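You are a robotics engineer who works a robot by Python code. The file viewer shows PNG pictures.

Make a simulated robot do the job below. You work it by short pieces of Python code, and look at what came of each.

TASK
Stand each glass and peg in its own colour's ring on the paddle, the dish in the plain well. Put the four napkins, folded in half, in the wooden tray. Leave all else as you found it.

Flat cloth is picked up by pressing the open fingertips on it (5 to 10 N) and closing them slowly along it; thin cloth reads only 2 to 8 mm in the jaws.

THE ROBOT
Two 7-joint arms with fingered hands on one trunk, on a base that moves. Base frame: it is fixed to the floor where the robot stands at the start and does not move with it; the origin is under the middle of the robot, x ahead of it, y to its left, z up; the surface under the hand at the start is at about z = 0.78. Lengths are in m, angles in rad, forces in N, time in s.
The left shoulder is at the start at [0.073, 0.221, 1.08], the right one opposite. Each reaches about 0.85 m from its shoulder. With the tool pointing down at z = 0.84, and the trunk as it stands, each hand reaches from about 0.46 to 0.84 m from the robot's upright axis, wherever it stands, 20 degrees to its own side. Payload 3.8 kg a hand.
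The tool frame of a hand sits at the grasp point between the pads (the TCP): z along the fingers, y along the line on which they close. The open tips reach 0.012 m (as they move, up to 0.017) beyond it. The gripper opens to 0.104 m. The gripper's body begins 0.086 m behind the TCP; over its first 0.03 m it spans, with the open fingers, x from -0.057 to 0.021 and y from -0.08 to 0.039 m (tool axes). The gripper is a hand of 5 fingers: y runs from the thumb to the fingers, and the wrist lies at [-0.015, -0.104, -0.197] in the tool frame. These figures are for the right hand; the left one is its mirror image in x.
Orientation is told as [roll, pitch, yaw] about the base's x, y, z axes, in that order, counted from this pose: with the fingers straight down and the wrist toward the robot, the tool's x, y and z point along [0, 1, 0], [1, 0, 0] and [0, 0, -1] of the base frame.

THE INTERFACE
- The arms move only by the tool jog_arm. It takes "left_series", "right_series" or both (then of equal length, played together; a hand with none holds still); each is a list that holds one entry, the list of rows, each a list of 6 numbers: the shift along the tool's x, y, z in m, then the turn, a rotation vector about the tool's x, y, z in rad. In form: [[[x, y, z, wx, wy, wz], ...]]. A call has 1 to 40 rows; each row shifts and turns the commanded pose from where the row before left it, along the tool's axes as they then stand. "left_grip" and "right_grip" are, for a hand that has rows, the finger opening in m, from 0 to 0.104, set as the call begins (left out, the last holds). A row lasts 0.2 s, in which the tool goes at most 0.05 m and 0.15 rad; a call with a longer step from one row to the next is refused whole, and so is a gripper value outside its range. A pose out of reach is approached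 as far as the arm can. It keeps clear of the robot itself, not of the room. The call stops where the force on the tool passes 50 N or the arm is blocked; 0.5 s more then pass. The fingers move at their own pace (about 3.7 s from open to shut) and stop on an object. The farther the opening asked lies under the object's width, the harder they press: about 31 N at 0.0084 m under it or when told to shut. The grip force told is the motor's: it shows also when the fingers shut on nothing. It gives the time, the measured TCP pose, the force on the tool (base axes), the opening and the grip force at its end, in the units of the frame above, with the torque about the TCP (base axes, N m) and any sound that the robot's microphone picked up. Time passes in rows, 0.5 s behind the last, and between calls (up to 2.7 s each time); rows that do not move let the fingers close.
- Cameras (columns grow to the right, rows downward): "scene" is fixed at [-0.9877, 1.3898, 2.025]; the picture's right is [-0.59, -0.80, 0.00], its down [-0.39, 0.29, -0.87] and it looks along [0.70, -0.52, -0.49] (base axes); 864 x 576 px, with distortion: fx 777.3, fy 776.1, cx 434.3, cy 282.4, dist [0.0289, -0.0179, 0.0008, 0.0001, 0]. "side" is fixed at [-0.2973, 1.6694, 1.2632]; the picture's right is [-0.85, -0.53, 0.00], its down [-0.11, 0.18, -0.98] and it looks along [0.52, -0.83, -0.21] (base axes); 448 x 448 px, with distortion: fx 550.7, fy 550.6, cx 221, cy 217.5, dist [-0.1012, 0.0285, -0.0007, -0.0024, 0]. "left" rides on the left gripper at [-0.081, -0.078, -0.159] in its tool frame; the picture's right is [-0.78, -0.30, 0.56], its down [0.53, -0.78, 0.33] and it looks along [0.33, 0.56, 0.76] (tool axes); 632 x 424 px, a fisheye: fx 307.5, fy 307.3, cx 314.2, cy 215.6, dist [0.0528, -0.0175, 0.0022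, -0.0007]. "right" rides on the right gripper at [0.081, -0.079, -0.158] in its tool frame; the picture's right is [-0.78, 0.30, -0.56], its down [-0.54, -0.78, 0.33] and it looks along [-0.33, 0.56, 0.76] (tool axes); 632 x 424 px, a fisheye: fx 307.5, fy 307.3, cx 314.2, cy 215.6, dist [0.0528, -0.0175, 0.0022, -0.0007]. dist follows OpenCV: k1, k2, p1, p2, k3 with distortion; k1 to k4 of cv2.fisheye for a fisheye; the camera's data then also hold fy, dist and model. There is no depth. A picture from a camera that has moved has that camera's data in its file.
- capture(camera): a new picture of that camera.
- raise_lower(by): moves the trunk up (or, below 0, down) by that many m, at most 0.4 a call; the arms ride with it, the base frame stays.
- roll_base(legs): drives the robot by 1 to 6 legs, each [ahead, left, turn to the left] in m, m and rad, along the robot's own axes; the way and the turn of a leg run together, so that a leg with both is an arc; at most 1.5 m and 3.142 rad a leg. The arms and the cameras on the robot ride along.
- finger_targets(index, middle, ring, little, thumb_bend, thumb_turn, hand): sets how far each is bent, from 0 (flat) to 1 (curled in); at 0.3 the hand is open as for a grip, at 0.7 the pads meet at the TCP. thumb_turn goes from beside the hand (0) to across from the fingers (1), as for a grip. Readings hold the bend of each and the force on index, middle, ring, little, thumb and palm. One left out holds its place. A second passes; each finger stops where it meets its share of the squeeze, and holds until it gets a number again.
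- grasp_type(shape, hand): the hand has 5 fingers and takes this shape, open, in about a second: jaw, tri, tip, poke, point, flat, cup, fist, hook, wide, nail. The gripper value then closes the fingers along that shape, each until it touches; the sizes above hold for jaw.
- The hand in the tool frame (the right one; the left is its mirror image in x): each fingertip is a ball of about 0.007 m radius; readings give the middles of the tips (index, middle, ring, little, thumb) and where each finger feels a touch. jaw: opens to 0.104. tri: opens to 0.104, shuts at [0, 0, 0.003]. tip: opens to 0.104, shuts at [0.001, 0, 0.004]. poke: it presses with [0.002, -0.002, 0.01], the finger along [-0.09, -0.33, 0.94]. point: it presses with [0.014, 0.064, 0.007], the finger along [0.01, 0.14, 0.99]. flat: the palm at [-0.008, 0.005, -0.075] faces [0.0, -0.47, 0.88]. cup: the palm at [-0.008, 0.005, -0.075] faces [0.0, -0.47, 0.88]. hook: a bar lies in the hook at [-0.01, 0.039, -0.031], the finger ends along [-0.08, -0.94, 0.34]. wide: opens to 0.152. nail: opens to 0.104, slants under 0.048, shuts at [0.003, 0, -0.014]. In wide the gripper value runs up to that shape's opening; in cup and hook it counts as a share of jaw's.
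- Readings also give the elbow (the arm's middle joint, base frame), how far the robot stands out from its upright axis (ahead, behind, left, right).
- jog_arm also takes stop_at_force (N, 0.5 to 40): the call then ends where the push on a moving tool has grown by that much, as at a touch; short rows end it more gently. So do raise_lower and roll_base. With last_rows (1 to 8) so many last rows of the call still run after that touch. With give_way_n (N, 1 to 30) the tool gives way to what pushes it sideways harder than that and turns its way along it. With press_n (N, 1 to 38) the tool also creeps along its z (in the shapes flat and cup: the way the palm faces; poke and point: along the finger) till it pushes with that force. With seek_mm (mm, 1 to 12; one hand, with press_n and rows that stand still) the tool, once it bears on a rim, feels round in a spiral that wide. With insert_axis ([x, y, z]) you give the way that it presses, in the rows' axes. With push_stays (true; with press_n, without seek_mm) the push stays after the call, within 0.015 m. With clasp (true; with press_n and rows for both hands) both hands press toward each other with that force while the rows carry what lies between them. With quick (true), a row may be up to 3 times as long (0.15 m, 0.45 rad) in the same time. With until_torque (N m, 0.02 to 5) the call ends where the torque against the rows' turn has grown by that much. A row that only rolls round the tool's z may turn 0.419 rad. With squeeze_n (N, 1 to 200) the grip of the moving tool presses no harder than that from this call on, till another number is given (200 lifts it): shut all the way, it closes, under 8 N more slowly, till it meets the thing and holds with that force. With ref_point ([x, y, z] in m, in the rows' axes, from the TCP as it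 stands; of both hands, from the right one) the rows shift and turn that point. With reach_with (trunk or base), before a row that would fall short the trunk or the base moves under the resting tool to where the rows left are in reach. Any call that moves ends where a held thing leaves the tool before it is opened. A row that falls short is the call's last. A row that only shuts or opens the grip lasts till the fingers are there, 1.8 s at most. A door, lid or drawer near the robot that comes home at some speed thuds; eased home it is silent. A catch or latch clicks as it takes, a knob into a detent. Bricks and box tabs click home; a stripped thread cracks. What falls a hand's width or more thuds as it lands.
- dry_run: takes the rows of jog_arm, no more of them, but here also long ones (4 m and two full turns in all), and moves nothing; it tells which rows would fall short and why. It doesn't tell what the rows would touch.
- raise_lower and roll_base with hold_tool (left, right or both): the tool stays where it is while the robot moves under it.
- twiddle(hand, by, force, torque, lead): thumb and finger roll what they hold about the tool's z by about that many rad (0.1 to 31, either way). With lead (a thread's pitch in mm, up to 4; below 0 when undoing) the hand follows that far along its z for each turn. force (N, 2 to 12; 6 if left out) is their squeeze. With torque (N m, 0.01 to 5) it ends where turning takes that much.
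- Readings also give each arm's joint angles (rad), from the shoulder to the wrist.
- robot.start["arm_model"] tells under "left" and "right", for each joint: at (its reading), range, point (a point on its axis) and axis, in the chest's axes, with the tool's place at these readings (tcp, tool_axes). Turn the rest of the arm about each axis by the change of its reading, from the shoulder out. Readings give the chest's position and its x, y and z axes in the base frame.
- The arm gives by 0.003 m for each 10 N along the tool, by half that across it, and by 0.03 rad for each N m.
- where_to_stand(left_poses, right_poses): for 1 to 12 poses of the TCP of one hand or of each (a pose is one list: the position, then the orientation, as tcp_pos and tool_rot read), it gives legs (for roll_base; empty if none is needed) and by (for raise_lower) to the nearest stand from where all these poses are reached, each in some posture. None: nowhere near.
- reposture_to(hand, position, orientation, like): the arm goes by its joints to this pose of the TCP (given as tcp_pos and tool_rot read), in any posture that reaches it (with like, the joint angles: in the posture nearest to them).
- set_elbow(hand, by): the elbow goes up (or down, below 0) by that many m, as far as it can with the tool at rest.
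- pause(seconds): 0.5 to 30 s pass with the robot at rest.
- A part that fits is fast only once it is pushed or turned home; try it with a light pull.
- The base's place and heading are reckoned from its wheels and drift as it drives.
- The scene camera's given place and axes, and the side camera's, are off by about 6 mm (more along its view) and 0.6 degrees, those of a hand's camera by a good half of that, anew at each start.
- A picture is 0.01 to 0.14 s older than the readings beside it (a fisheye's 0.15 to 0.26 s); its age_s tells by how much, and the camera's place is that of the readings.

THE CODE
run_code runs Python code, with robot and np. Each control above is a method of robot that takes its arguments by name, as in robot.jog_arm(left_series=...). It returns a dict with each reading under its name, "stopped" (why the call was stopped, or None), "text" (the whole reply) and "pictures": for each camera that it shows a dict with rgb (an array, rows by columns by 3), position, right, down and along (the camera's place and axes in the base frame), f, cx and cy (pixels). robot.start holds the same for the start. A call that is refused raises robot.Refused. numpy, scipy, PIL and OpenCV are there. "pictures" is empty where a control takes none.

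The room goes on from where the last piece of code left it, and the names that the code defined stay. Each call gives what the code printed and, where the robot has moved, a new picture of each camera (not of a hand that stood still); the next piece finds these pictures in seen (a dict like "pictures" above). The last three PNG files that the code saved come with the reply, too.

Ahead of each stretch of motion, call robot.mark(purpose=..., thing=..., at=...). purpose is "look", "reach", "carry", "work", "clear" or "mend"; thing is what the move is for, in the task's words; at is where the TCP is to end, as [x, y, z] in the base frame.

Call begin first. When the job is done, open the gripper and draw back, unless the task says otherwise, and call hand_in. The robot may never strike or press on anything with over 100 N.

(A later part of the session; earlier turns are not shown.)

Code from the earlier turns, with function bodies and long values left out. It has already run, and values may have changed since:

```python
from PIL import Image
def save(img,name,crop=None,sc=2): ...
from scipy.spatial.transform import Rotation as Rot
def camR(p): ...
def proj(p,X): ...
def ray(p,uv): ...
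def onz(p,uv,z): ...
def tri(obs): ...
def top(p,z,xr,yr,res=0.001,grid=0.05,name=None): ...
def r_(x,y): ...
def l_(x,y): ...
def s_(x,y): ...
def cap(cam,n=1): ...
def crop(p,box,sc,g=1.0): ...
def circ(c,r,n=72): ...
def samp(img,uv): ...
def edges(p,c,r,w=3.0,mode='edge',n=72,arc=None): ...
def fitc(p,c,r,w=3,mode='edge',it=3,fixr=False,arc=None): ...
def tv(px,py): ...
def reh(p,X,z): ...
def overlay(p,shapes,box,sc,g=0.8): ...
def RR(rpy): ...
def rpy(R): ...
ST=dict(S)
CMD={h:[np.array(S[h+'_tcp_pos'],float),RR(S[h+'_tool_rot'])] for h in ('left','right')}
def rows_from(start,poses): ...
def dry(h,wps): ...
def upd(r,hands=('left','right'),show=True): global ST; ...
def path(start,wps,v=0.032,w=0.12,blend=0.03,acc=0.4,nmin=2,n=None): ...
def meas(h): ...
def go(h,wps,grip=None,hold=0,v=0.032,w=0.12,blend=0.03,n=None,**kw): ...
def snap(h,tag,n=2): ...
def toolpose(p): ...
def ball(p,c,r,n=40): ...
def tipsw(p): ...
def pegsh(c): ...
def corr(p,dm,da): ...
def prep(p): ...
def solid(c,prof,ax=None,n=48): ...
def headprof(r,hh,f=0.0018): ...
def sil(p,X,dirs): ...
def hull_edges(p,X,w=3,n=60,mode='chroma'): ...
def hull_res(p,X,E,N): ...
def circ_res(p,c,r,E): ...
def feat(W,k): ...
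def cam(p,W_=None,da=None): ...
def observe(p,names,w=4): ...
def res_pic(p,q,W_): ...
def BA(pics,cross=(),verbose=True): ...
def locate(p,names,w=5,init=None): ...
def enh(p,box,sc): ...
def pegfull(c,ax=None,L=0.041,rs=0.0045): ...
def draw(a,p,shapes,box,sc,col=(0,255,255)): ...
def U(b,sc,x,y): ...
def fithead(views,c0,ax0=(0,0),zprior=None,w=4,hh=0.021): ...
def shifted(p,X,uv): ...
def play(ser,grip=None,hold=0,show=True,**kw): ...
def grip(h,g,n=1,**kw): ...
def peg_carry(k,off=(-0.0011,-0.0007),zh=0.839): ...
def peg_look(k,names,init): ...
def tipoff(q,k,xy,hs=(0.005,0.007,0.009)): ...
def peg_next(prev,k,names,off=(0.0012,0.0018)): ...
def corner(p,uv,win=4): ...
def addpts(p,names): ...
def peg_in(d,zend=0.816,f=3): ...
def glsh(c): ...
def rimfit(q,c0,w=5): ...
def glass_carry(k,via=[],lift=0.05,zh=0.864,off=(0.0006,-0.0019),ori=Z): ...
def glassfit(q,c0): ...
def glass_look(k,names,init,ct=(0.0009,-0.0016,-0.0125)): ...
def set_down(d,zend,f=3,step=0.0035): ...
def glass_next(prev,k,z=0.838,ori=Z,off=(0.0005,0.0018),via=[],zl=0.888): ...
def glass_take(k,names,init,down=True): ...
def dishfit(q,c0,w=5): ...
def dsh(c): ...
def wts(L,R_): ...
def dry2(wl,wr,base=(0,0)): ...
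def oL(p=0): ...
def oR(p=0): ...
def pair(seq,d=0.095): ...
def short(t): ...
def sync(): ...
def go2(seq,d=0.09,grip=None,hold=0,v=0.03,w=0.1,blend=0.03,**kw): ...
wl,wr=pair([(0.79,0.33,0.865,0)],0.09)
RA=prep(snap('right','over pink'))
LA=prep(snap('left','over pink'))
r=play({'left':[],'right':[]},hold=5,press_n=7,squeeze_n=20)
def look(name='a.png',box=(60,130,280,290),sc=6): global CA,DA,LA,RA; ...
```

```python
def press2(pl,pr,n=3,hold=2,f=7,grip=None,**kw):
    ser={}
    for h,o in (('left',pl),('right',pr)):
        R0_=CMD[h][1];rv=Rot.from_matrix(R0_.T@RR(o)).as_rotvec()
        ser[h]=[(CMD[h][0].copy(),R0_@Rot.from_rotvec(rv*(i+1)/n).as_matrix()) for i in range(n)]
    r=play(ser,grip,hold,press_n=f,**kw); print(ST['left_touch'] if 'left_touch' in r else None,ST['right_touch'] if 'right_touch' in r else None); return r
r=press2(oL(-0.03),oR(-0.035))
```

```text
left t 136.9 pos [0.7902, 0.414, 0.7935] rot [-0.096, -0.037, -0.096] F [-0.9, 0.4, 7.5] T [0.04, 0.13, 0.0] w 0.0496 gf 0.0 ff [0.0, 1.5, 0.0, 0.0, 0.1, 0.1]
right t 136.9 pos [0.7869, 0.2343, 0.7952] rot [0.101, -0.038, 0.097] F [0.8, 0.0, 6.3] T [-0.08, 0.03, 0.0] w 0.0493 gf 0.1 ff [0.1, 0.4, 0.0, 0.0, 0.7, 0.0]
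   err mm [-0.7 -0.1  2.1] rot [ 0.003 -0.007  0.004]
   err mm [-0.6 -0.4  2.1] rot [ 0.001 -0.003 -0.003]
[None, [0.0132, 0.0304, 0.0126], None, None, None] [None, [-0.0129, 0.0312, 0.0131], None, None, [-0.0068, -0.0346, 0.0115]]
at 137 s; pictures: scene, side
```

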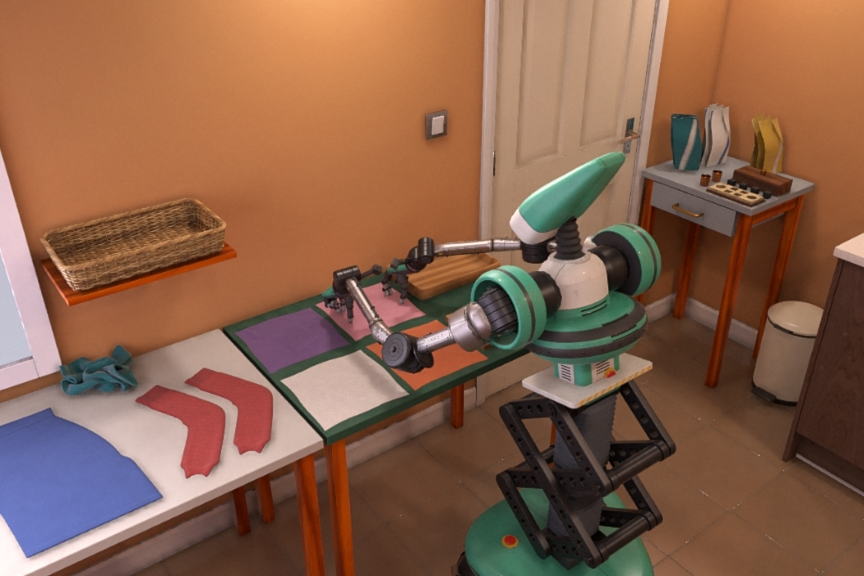

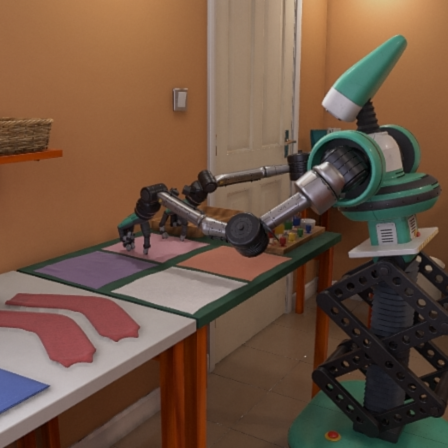

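```python
robot.mark(purpose='work',thing='pink napkin',at=[0.789,0.325,0.794])
r=press2(oL(-0.027),oR(-0.034),n=1,hold=11,grip=0.0)
print(ST['left_fingertips'],ST['right_fingertips'])
look()
Image.fromarray(np.hstack([crop(DA,(90,190,230,280),6.5,0.7),crop(CA,(300,255,440,345),6.5,0.7)])).save('b.png')
```

```text
left t 139.8 pos [0.7924, 0.4138, 0.7946] rot [-0.098, -0.037, -0.098] F [4.2, -1.2, 7.3] T [0.11, -0.14, -0.01] w 0.0113 gf 10.9 ff [0.0, 7.0, 0.0, 0.0, 0.0, 0.0]
right t 139.8 pos [0.7875, 0.2351, 0.7931] rot [0.101, -0.038, 0.097] F [1.1, 1.5, 5.5] T [-0.16, -0.06, -0.07] w 0.0 gf 20.0 ff [0.0, 2.0, 0.0, 0.0, 0.0, 0.1]
   err mm [ 1.5 -0.4  2.2] rot [ 0.001 -0.01   0.002]
   err mm [-0.   0.2  2.1] rot [ 0.001 -0.004 -0.003]
[None, [0.0117, 0.0027, 0.0125], None, None, None] [None, [-0.0119, -0.0032, 0.009], None, None, None]
[[-0.0075, -0.0031, 0.0015], [0.0084, 0.0047, 0.0053], [0.024, -0.007, -0.056], [0.0368, -0.008, -0.0619], [-0.0003, -0.0305, 0.0029]] [[0.0077, -0.0045, 0.0025], [-0.0074, -0.0013, 0.0026], [-0.0254, -0.007, -0.0607], [-0.0362, -0.0072, -0.0663], [0.0007, -0.0096, -0.0007]]
at 141 s; pictures: scene, right, left, side, a.png, b.png
```

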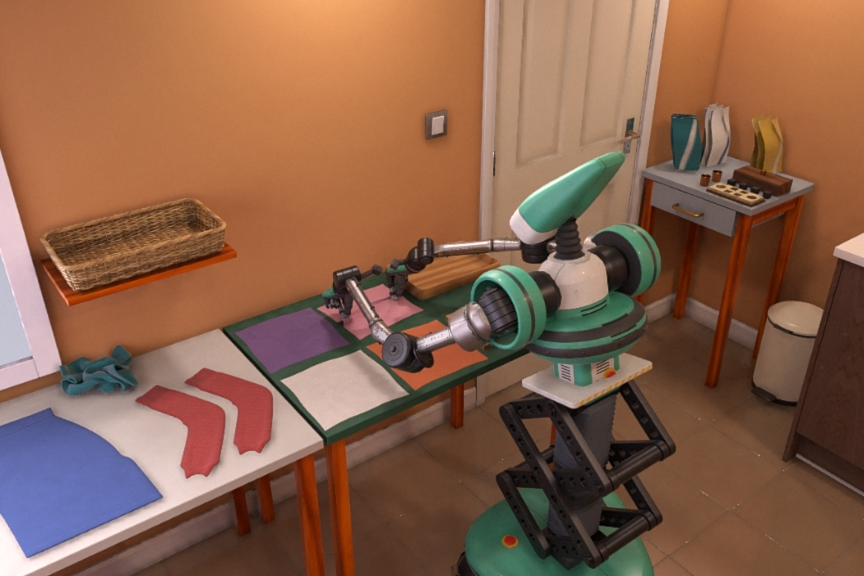

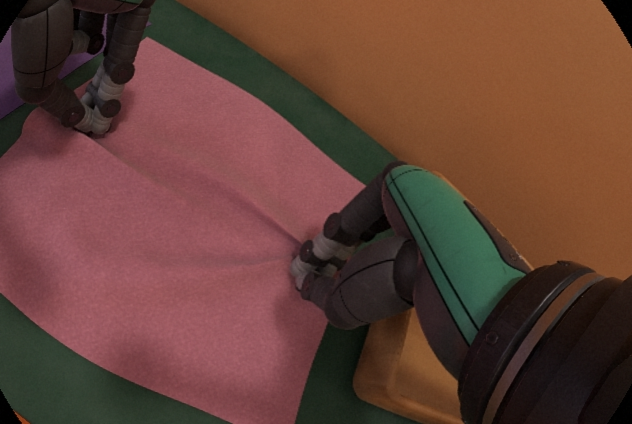

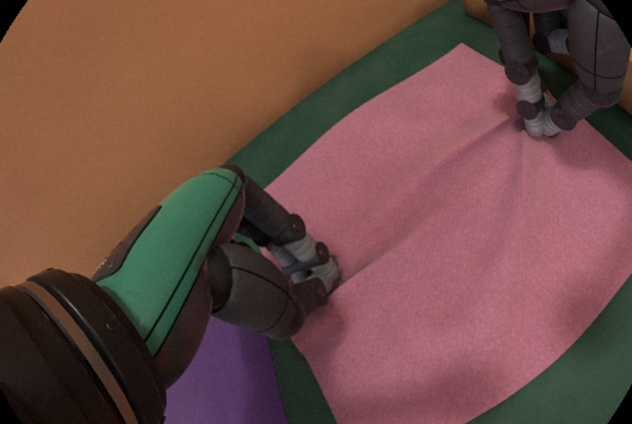

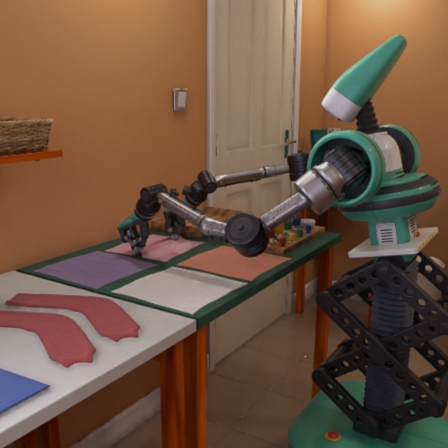

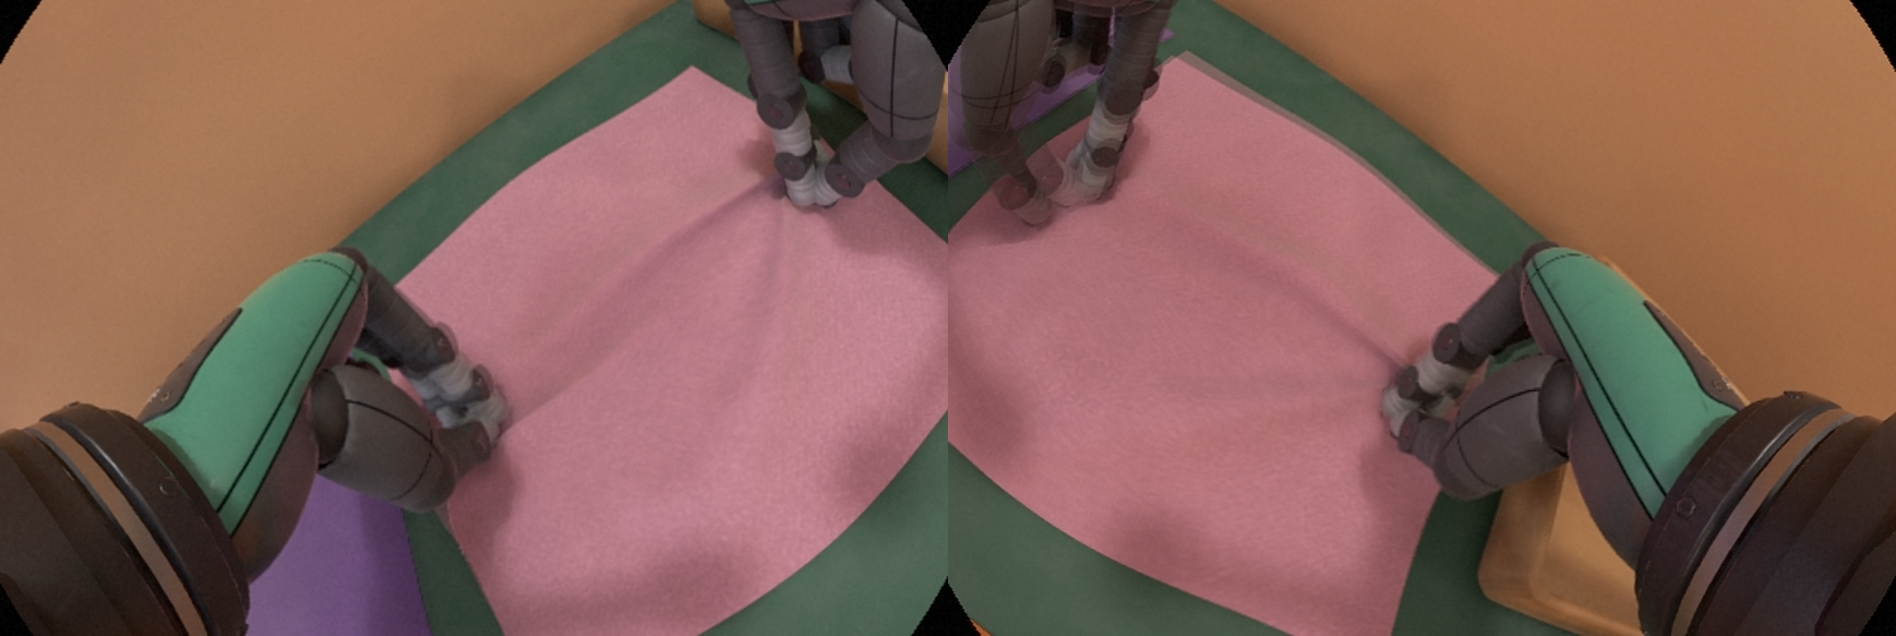

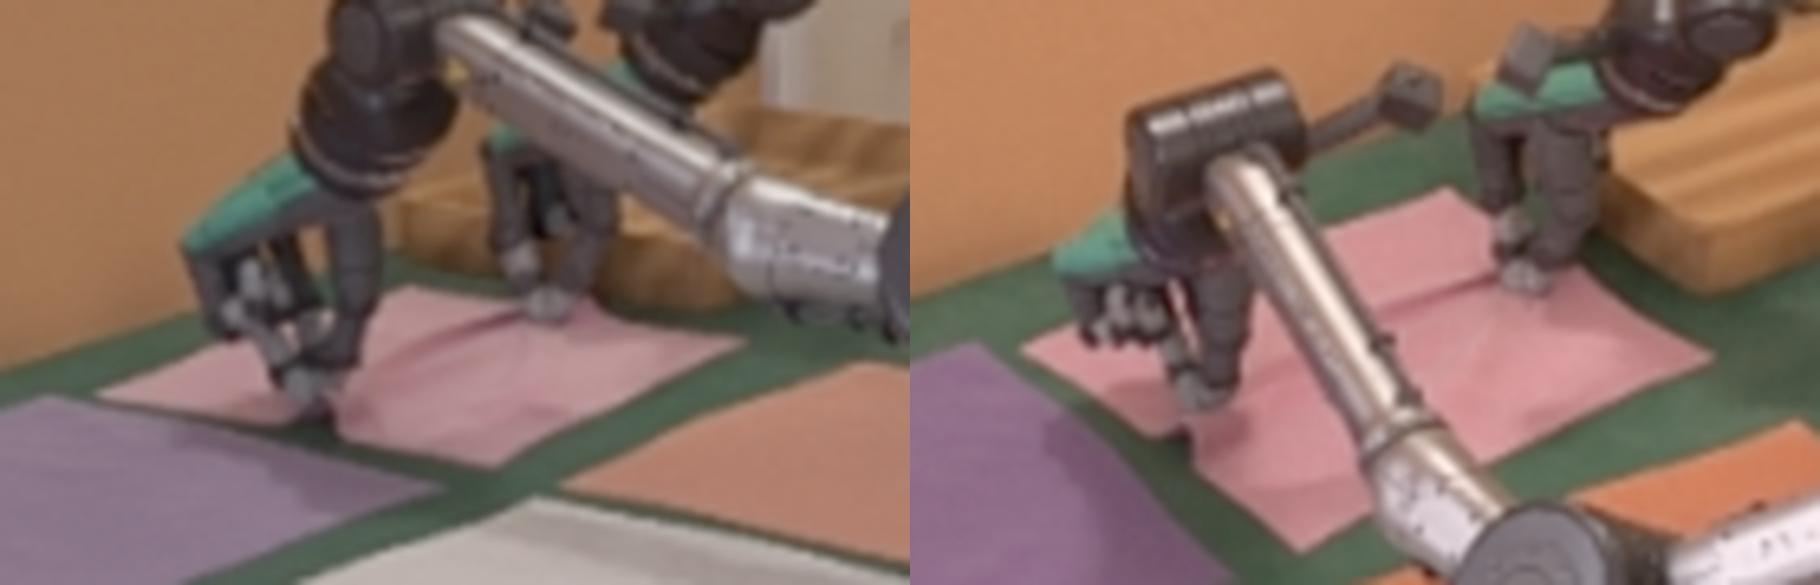

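```python
RA=prep(snap('right','x',3));LA=prep(snap('left','x',3))
Image.fromarray(np.vstack([np.hstack([crop(RA,(0,60,200,200),4.5,0.65),crop(LA,(432,60,632,200),4.5,0.65)]),np.hstack([crop(LA,(232,200,432,340),4.5,0.65),crop(RA,(200,200,400,340),4.5,0.65)])])).save('a.png')
Image.fromarray(np.hstack([top(cam(LA),0.779,(0.6,0.98),(0.15,0.52),0.0005),top(cam(RA),0.779,(0.6,0.98),(0.15,0.52),0.0005)])).save('b.png')
print(robot.dry_run(left_series=[[[0]*6]],right_series=[[[0]*6]])['text'])
```

```text
every row is in reach
left fingertips at the last pose, as now bent (base frame): [[0.789, 0.408, 0.786], [0.786, 0.424, 0.786], [0.786, 0.446, 0.85], [0.788, 0.459, 0.854], [0.783, 0.415, 0.788]]
right fingertips at the last pose, as now bent (base frame): [[0.784, 0.242, 0.788], [0.786, 0.227, 0.786], [0.785, 0.204, 0.853], [0.785, 0.191, 0.855], [0.78, 0.234, 0.788]]
at 141 s; pictures: scene, side, a.png, b.png
```

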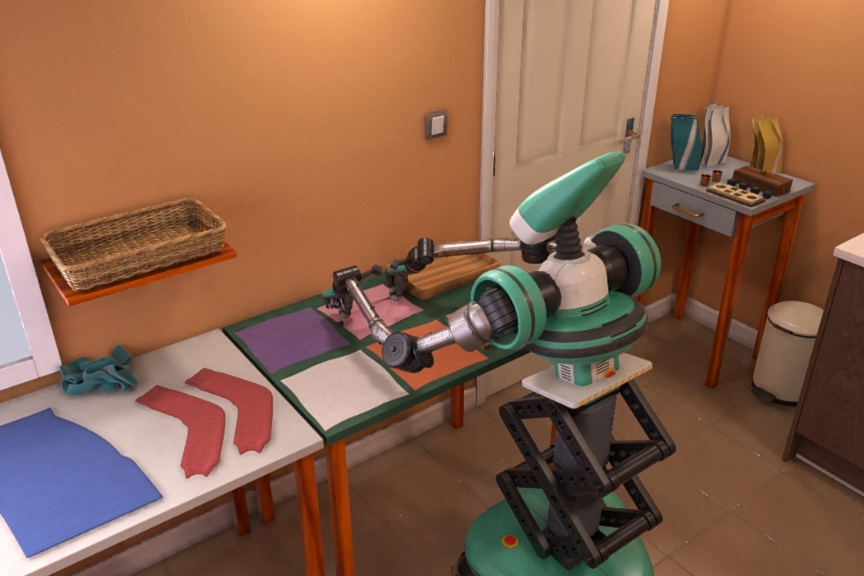

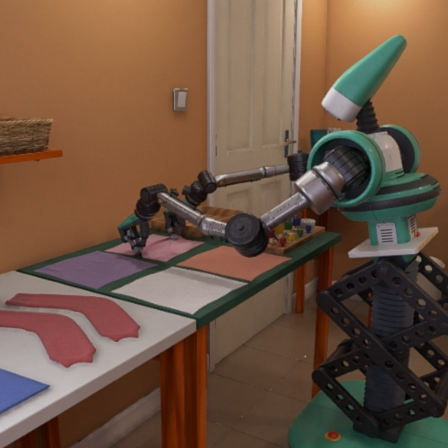

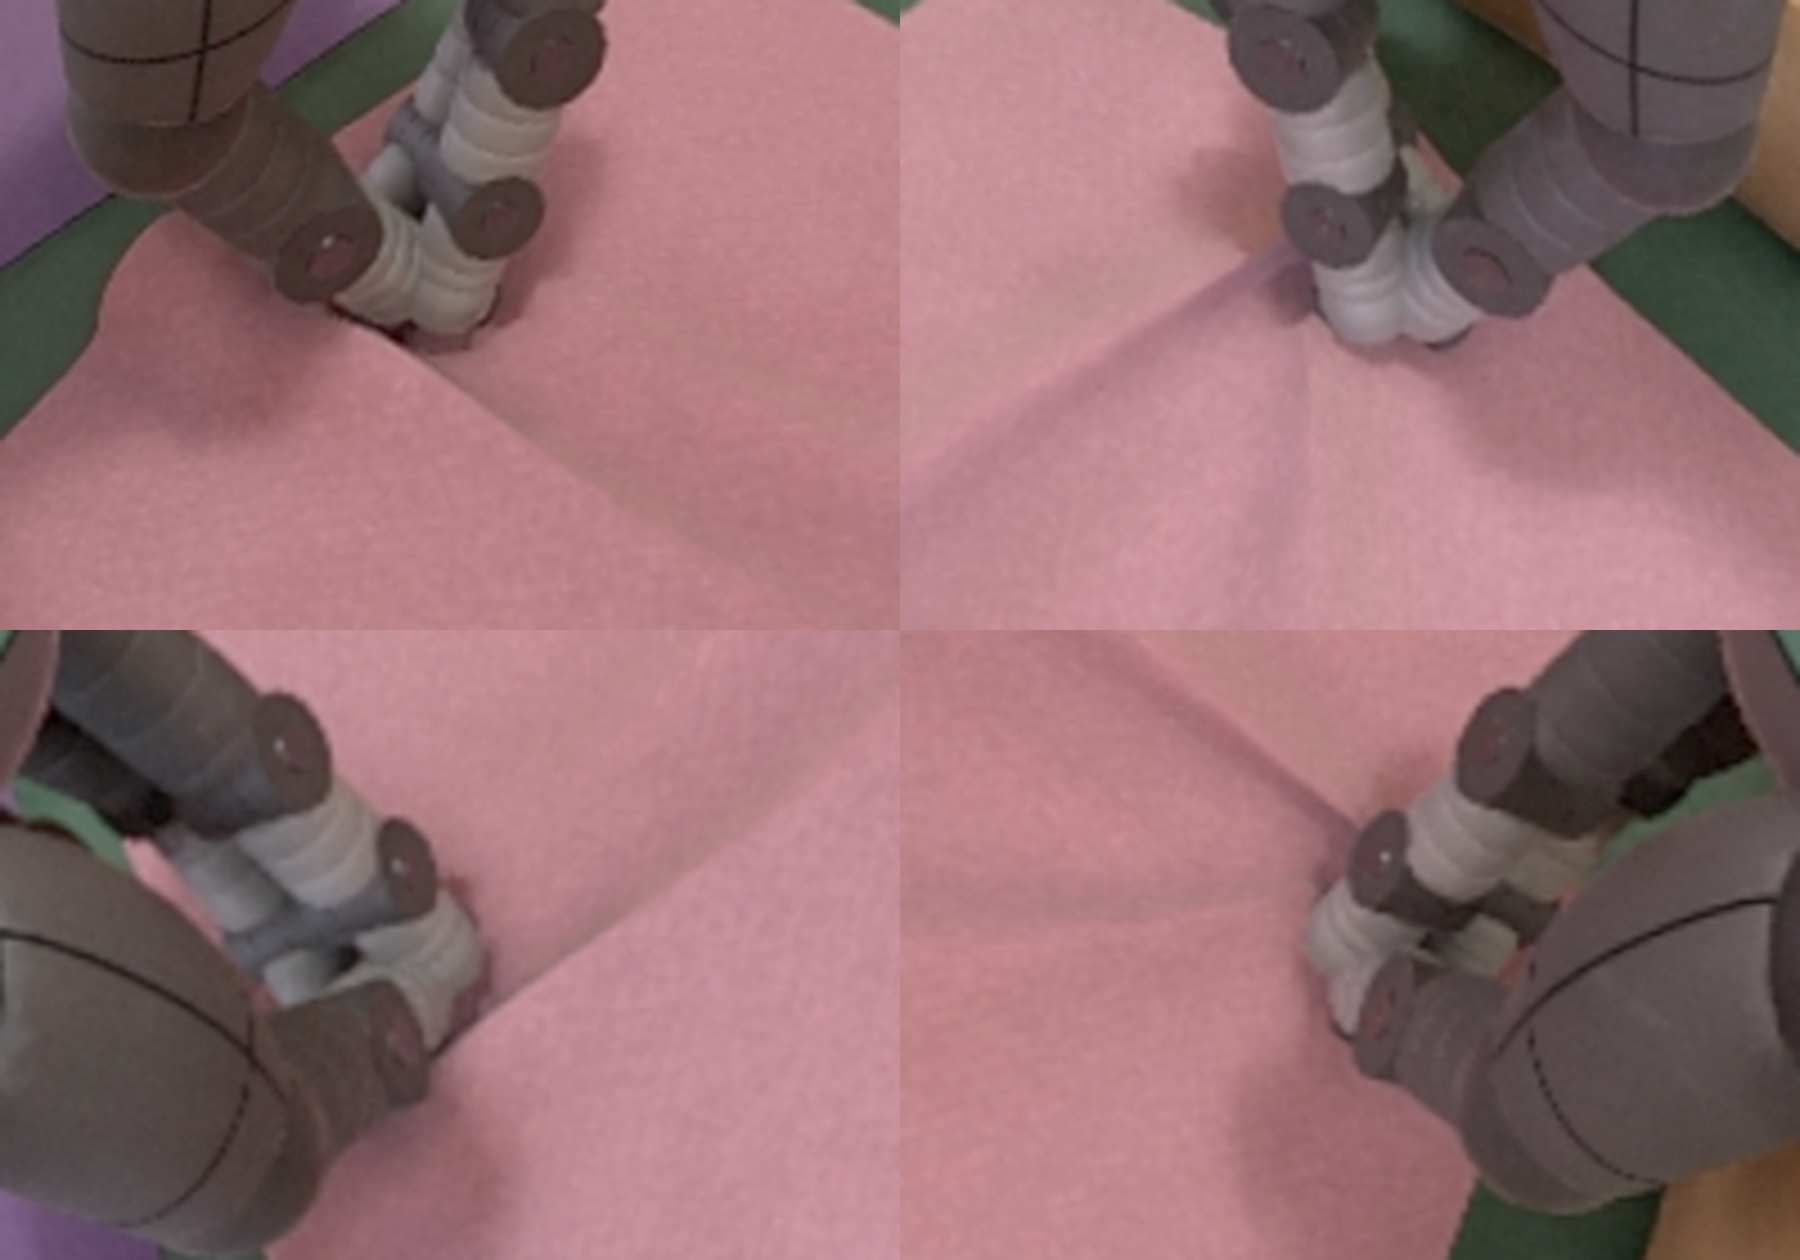

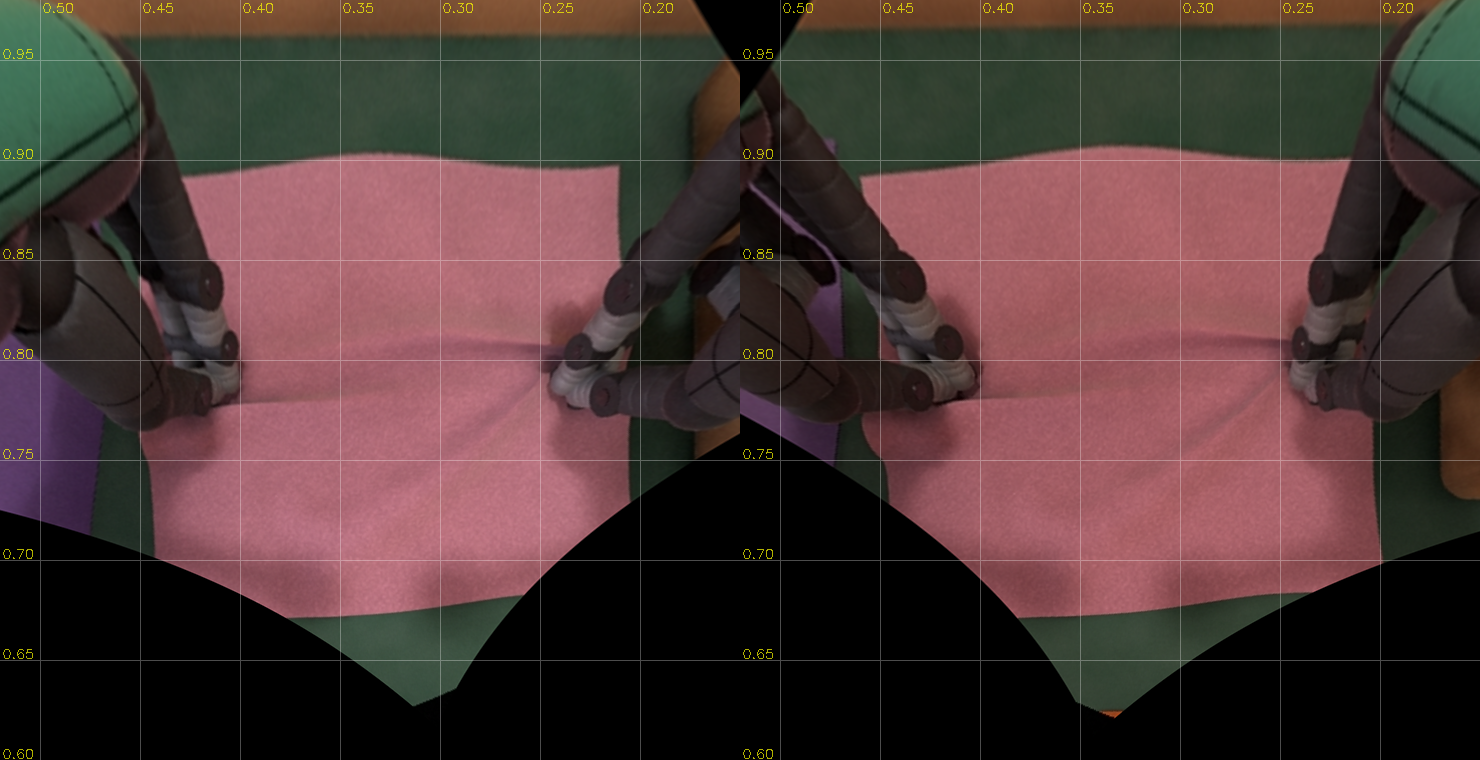

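```python
robot.mark(purpose='mend',thing='pink napkin',at=[0.786,0.325,0.795])
def oL(p=-0.02): return [0.0,p,-0.2]
def oR(p=-0.02): return [0.0,p,0.2]
r=go2(([([0.791,0.414,0.822],[-0.08,-0.02,-0.13])],[([0.7875,0.235,0.822],[0.08,-0.02,0.13])]),v=0.015,hold=1)
print(ST['left_fingertips'],ST['right_fingertips'])
look()
Image.fromarray(np.hstack([crop(DA,(90,190,230,280),6.5,0.7),crop(CA,(300,255,440,345),6.5,0.7)])).save('b.png')
```

```text
STOPPED: stopped in row 5 (right hand): the held thing left the tool; the commanded pose is now the measured one
left t 142.5 pos [0.7909, 0.4135, 0.8177] rot [-0.077, -0.018, -0.131] F [-0.2, -0.5, 0.0] T [0.09, -0.03, 0.04] w 0.0009 gf 6.0 ff [0.0, 0.1, 0.1, 0.0, 0.0, 0.0]
right t 142.5 pos [0.7872, 0.2349, 0.8213] rot [0.082, -0.021, 0.124] F [0.2, 0.6, -0.3] T [-0.07, 0.0, -0.03] w 0.0 gf 20.1 ff [0.0, 0.0, 0.0, 0.0, 0.0, 0.1]
   err mm [-0.1 -0.5 -0. ] rot [ 0.006  0.002 -0.005]
   err mm [-0.3 -0.1  0. ] rot [ 0.002 -0.    -0.005]
[[-0.0106, -0.0018, 0.0016], [0.009, -0.0041, 0.0007], [0.025, -0.0037, -0.0652], [0.0372, -0.0052, -0.0713], [-0.0016, -0.0061, -0.0014]] [[0.0076, -0.0007, 0.003], [-0.0085, -0.0042, 0.0023], [-0.0249, -0.0042, -0.066], [-0.037, -0.0048, -0.0699], [0.0, -0.0074, -0.0001]]
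at 142 s; pictures: scene, right, left, side, a.png, b.png
```

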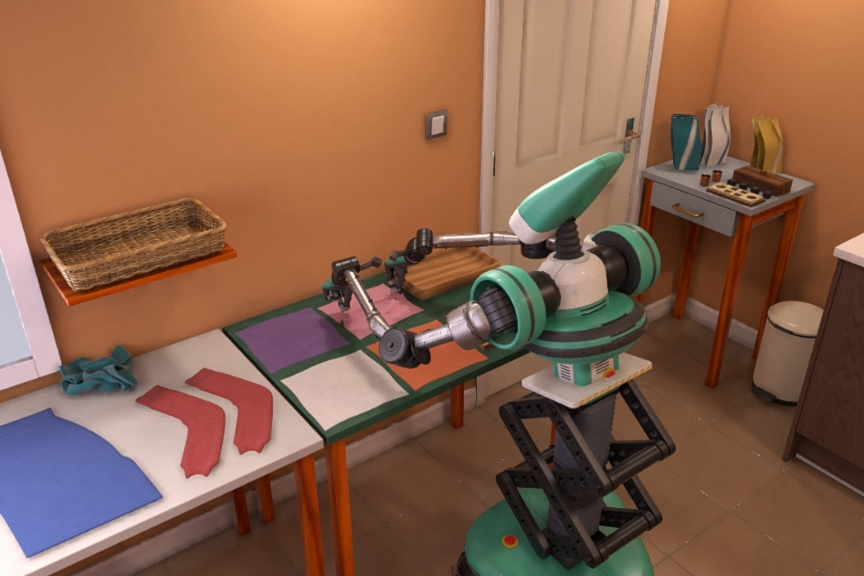

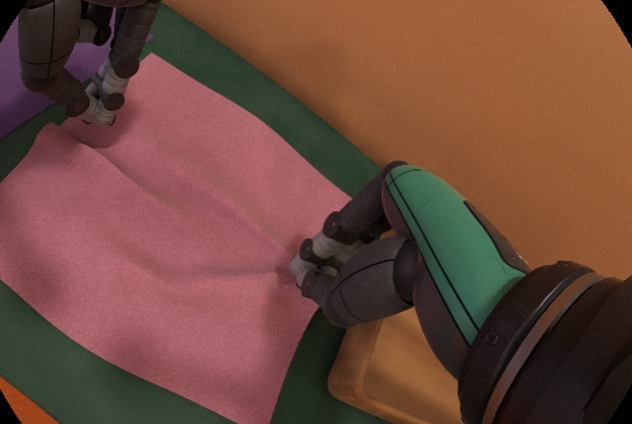

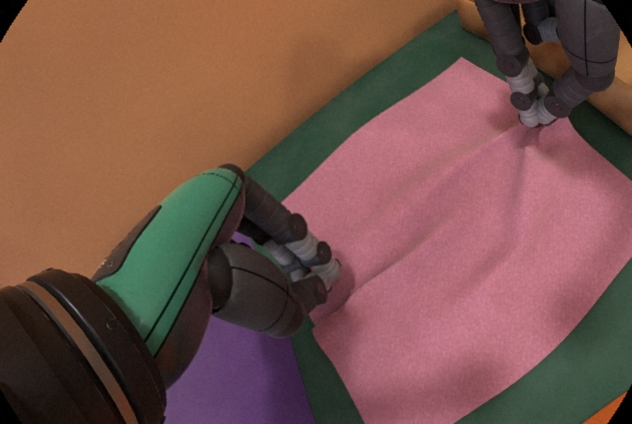

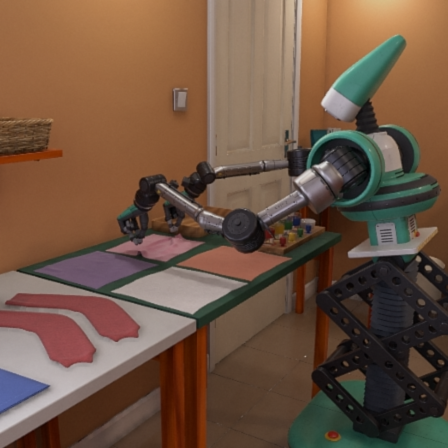

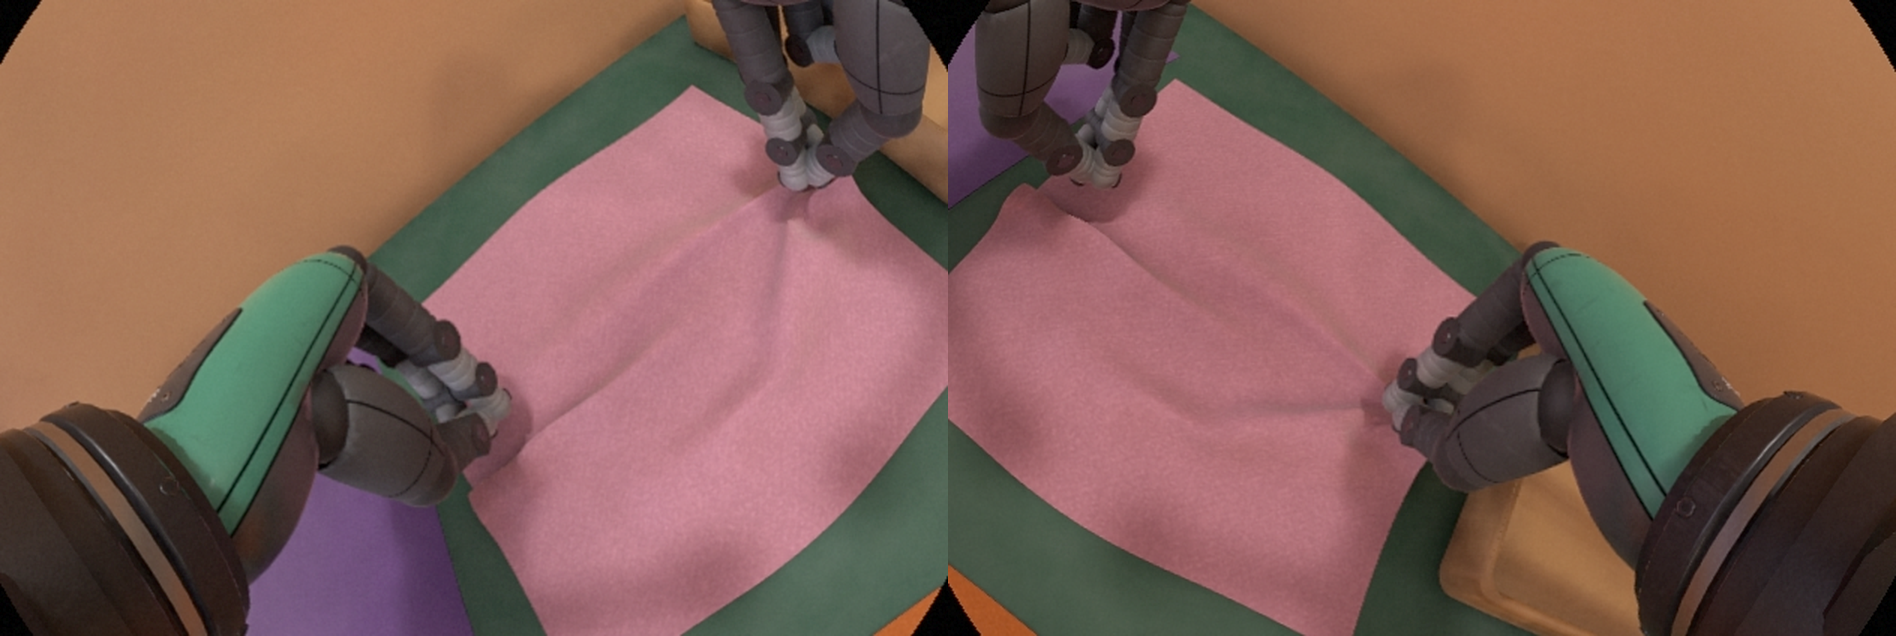

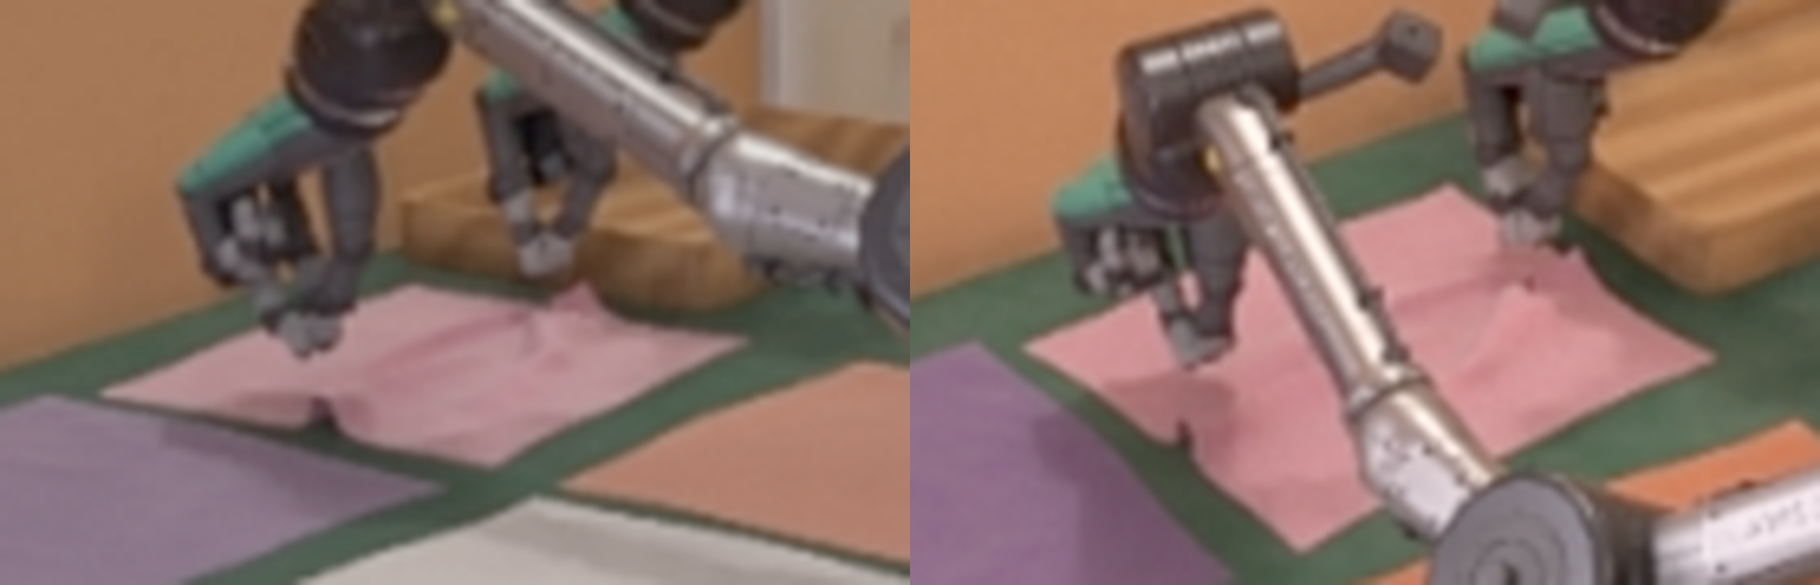

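```python
sync()
r=go2(([([0.781,0.414,0.815],oL())],[([0.790,0.236,0.815],oR())]),grip=0.075,v=0.004,w=0.02,hold=6)
print(ST['left_fingertips'],ST['right_fingertips'])
RA=prep(snap('right','x'));LA=prep(snap('left','x'))
def tops(xr,yr,z=0.781,res=0.0005,name='a.png'):
    Image.fromarray(np.hstack([top(cam(LA),z,xr,yr,res),top(cam(RA),z,xr,yr,res)])).save(name)
tops((0.6,0.98),(0.15,0.52))
```

```text
left t 145.4 pos [0.7816, 0.4141, 0.815] rot [-0.002, -0.021, -0.201] F [-0.1, -0.5, 0.2] T [0.08, -0.01, 0.04] w 0.0739 gf 0.0 ff [0.0, 0.1, 0.1, 0.0, 0.0, 0.1]
right t 145.4 pos [0.7906, 0.2354, 0.8153] rot [0.0, -0.023, 0.199] F [-0.2, 0.6, -0.1] T [-0.08, -0.03, -0.04] w 0.0745 gf 0.0 ff [0.1, 0.1, 0.0, 0.1, 0.0, 0.0]
   err mm [0.6 0.1 0. ] rot [-0.002 -0.001 -0.001]
   err mm [ 0.6 -0.6  0.3] rot [ 0.001 -0.003 -0.001]
[[-0.0082, 0.0434, 0.0034], [0.0089, 0.045, 0.0033], [0.025, -0.0072, -0.0556], [0.0365, -0.0077, -0.0624], [-0.0001, -0.0458, 0.0032]] [[0.0093, 0.044, 0.0045], [-0.0086, 0.0451, 0.0042], [-0.0248, -0.0067, -0.0555], [-0.036, -0.0079, -0.0623], [0.0002, -0.0447, 0.004]]
at 145 s; pictures: scene, right, left, side, a.png
```

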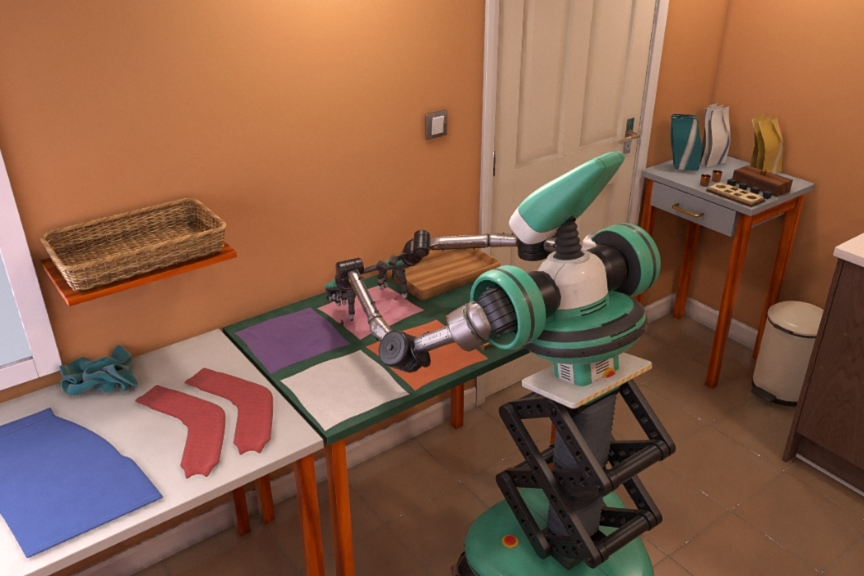

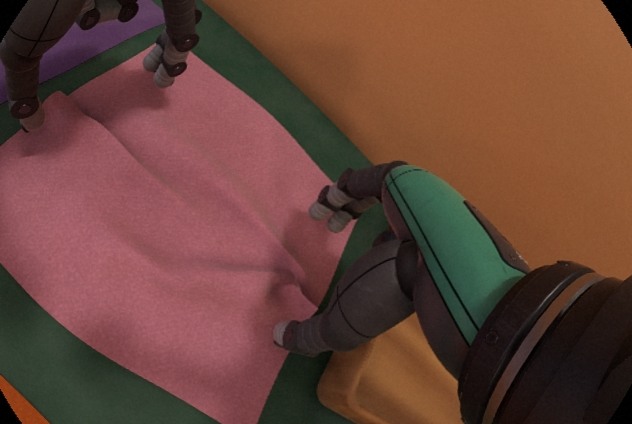

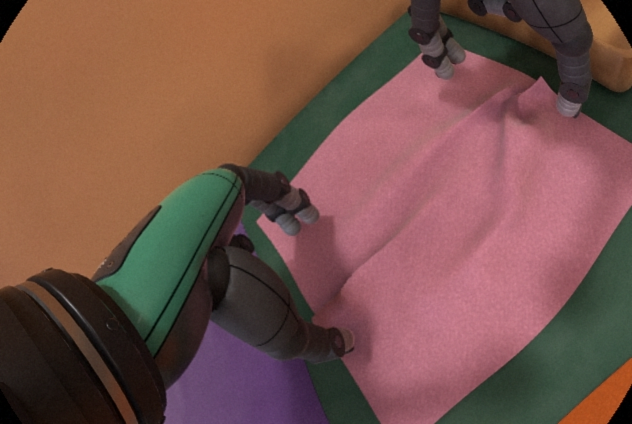

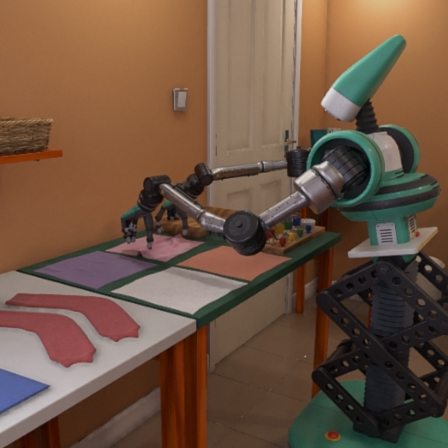

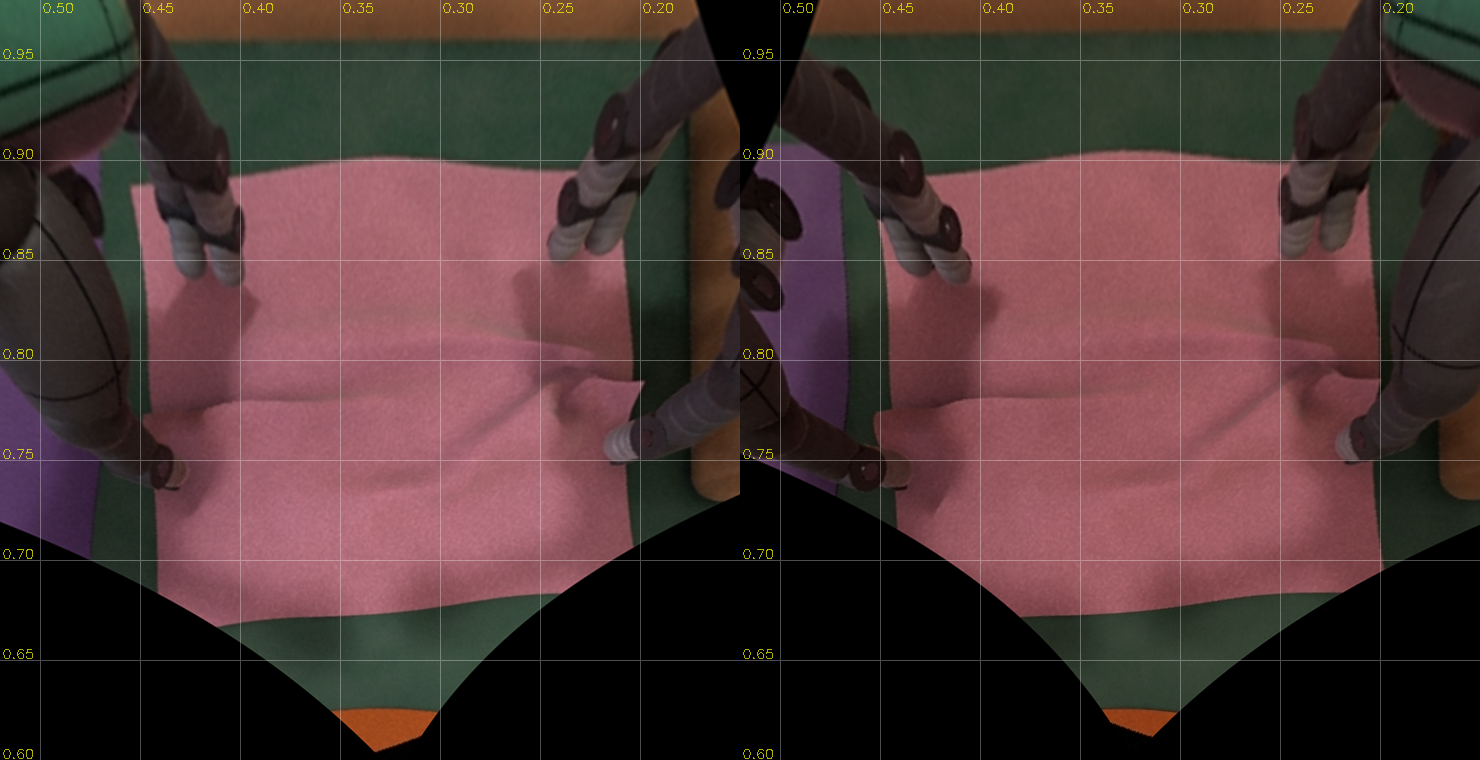

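```python
r=go2(([([0.7795,0.413,0.796],oL())],[([0.790,0.236,0.7975],oR())]),v=0.012)
r=play({'left':[],'right':[]},hold=5,press_n=6,push_stays=True)
print(ST.get('left_touch'),ST.get('right_touch'),ST['left_fingertips'],ST['right_fingertips'])
```

```text
left t 146.7 pos [0.7797, 0.4135, 0.7962] rot [-0.002, -0.021, -0.201] F [-0.2, -0.7, -0.1] T [0.09, -0.05, 0.06] w 0.0739 gf 0.1 ff [0.0, 0.0, 0.0, 0.0, 0.0, 0.0]
right t 146.7 pos [0.7901, 0.2369, 0.798] rot [0.0, -0.023, 0.2] F [0.3, 0.5, 0.0] T [-0.07, 0.03, -0.02] w 0.0745 gf 0.0 ff [0.1, 0.1, 0.0, 0.0, 0.1, 0.0]
   err mm [0.2 0.5 0.2] rot [-0.002 -0.001 -0.001]
   err mm [0.1 0.9 0.5] rot [ 0.001 -0.003  0.   ]
left t 147.9 pos [0.7795, 0.4127, 0.7924] rot [0.0, -0.021, -0.201] F [0.4, -0.2, 6.6] T [0.15, 0.1, 0.05] w 0.0737 gf 0.0 ff [0.1, 0.0, 0.0, 0.0, 0.0, 0.0]
right t 147.9 pos [0.7896, 0.2359, 0.7943] rot [0.002, -0.019, 0.199] F [1.2, 1.4, 6.3] T [-0.15, 0.28, -0.07] w 0.0742 gf 0.1 ff [0.1, 0.0, 0.1, 0.0, 0.1, 0.0]
   err mm [-0.1 -0.3  1.8] rot [-0.    -0.001 -0.001]
   err mm [-0.5 -0.1  1.8] rot [ 0.002  0.001 -0.001]
[None, [0.0117, 0.0027, 0.0125], None, None, None] [None, [-0.0119, -0.0032, 0.009], None, None, None] [[-0.0082, 0.0434, 0.0034], [0.0089, 0.045, 0.0033], [0.025, -0.0072, -0.0556], [0.0365, -0.0077, -0.0624], [0.0005, -0.0454, 0.0036]] [[0.0093, 0.044, 0.0045], [-0.0086, 0.0451, 0.0042], [-0.0248, -0.0067, -0.0555], [-0.036, -0.0079, -0.0623], [0.0002, -0.0447, 0.004]]
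at 148 s; pictures: scene, right, left, side
```

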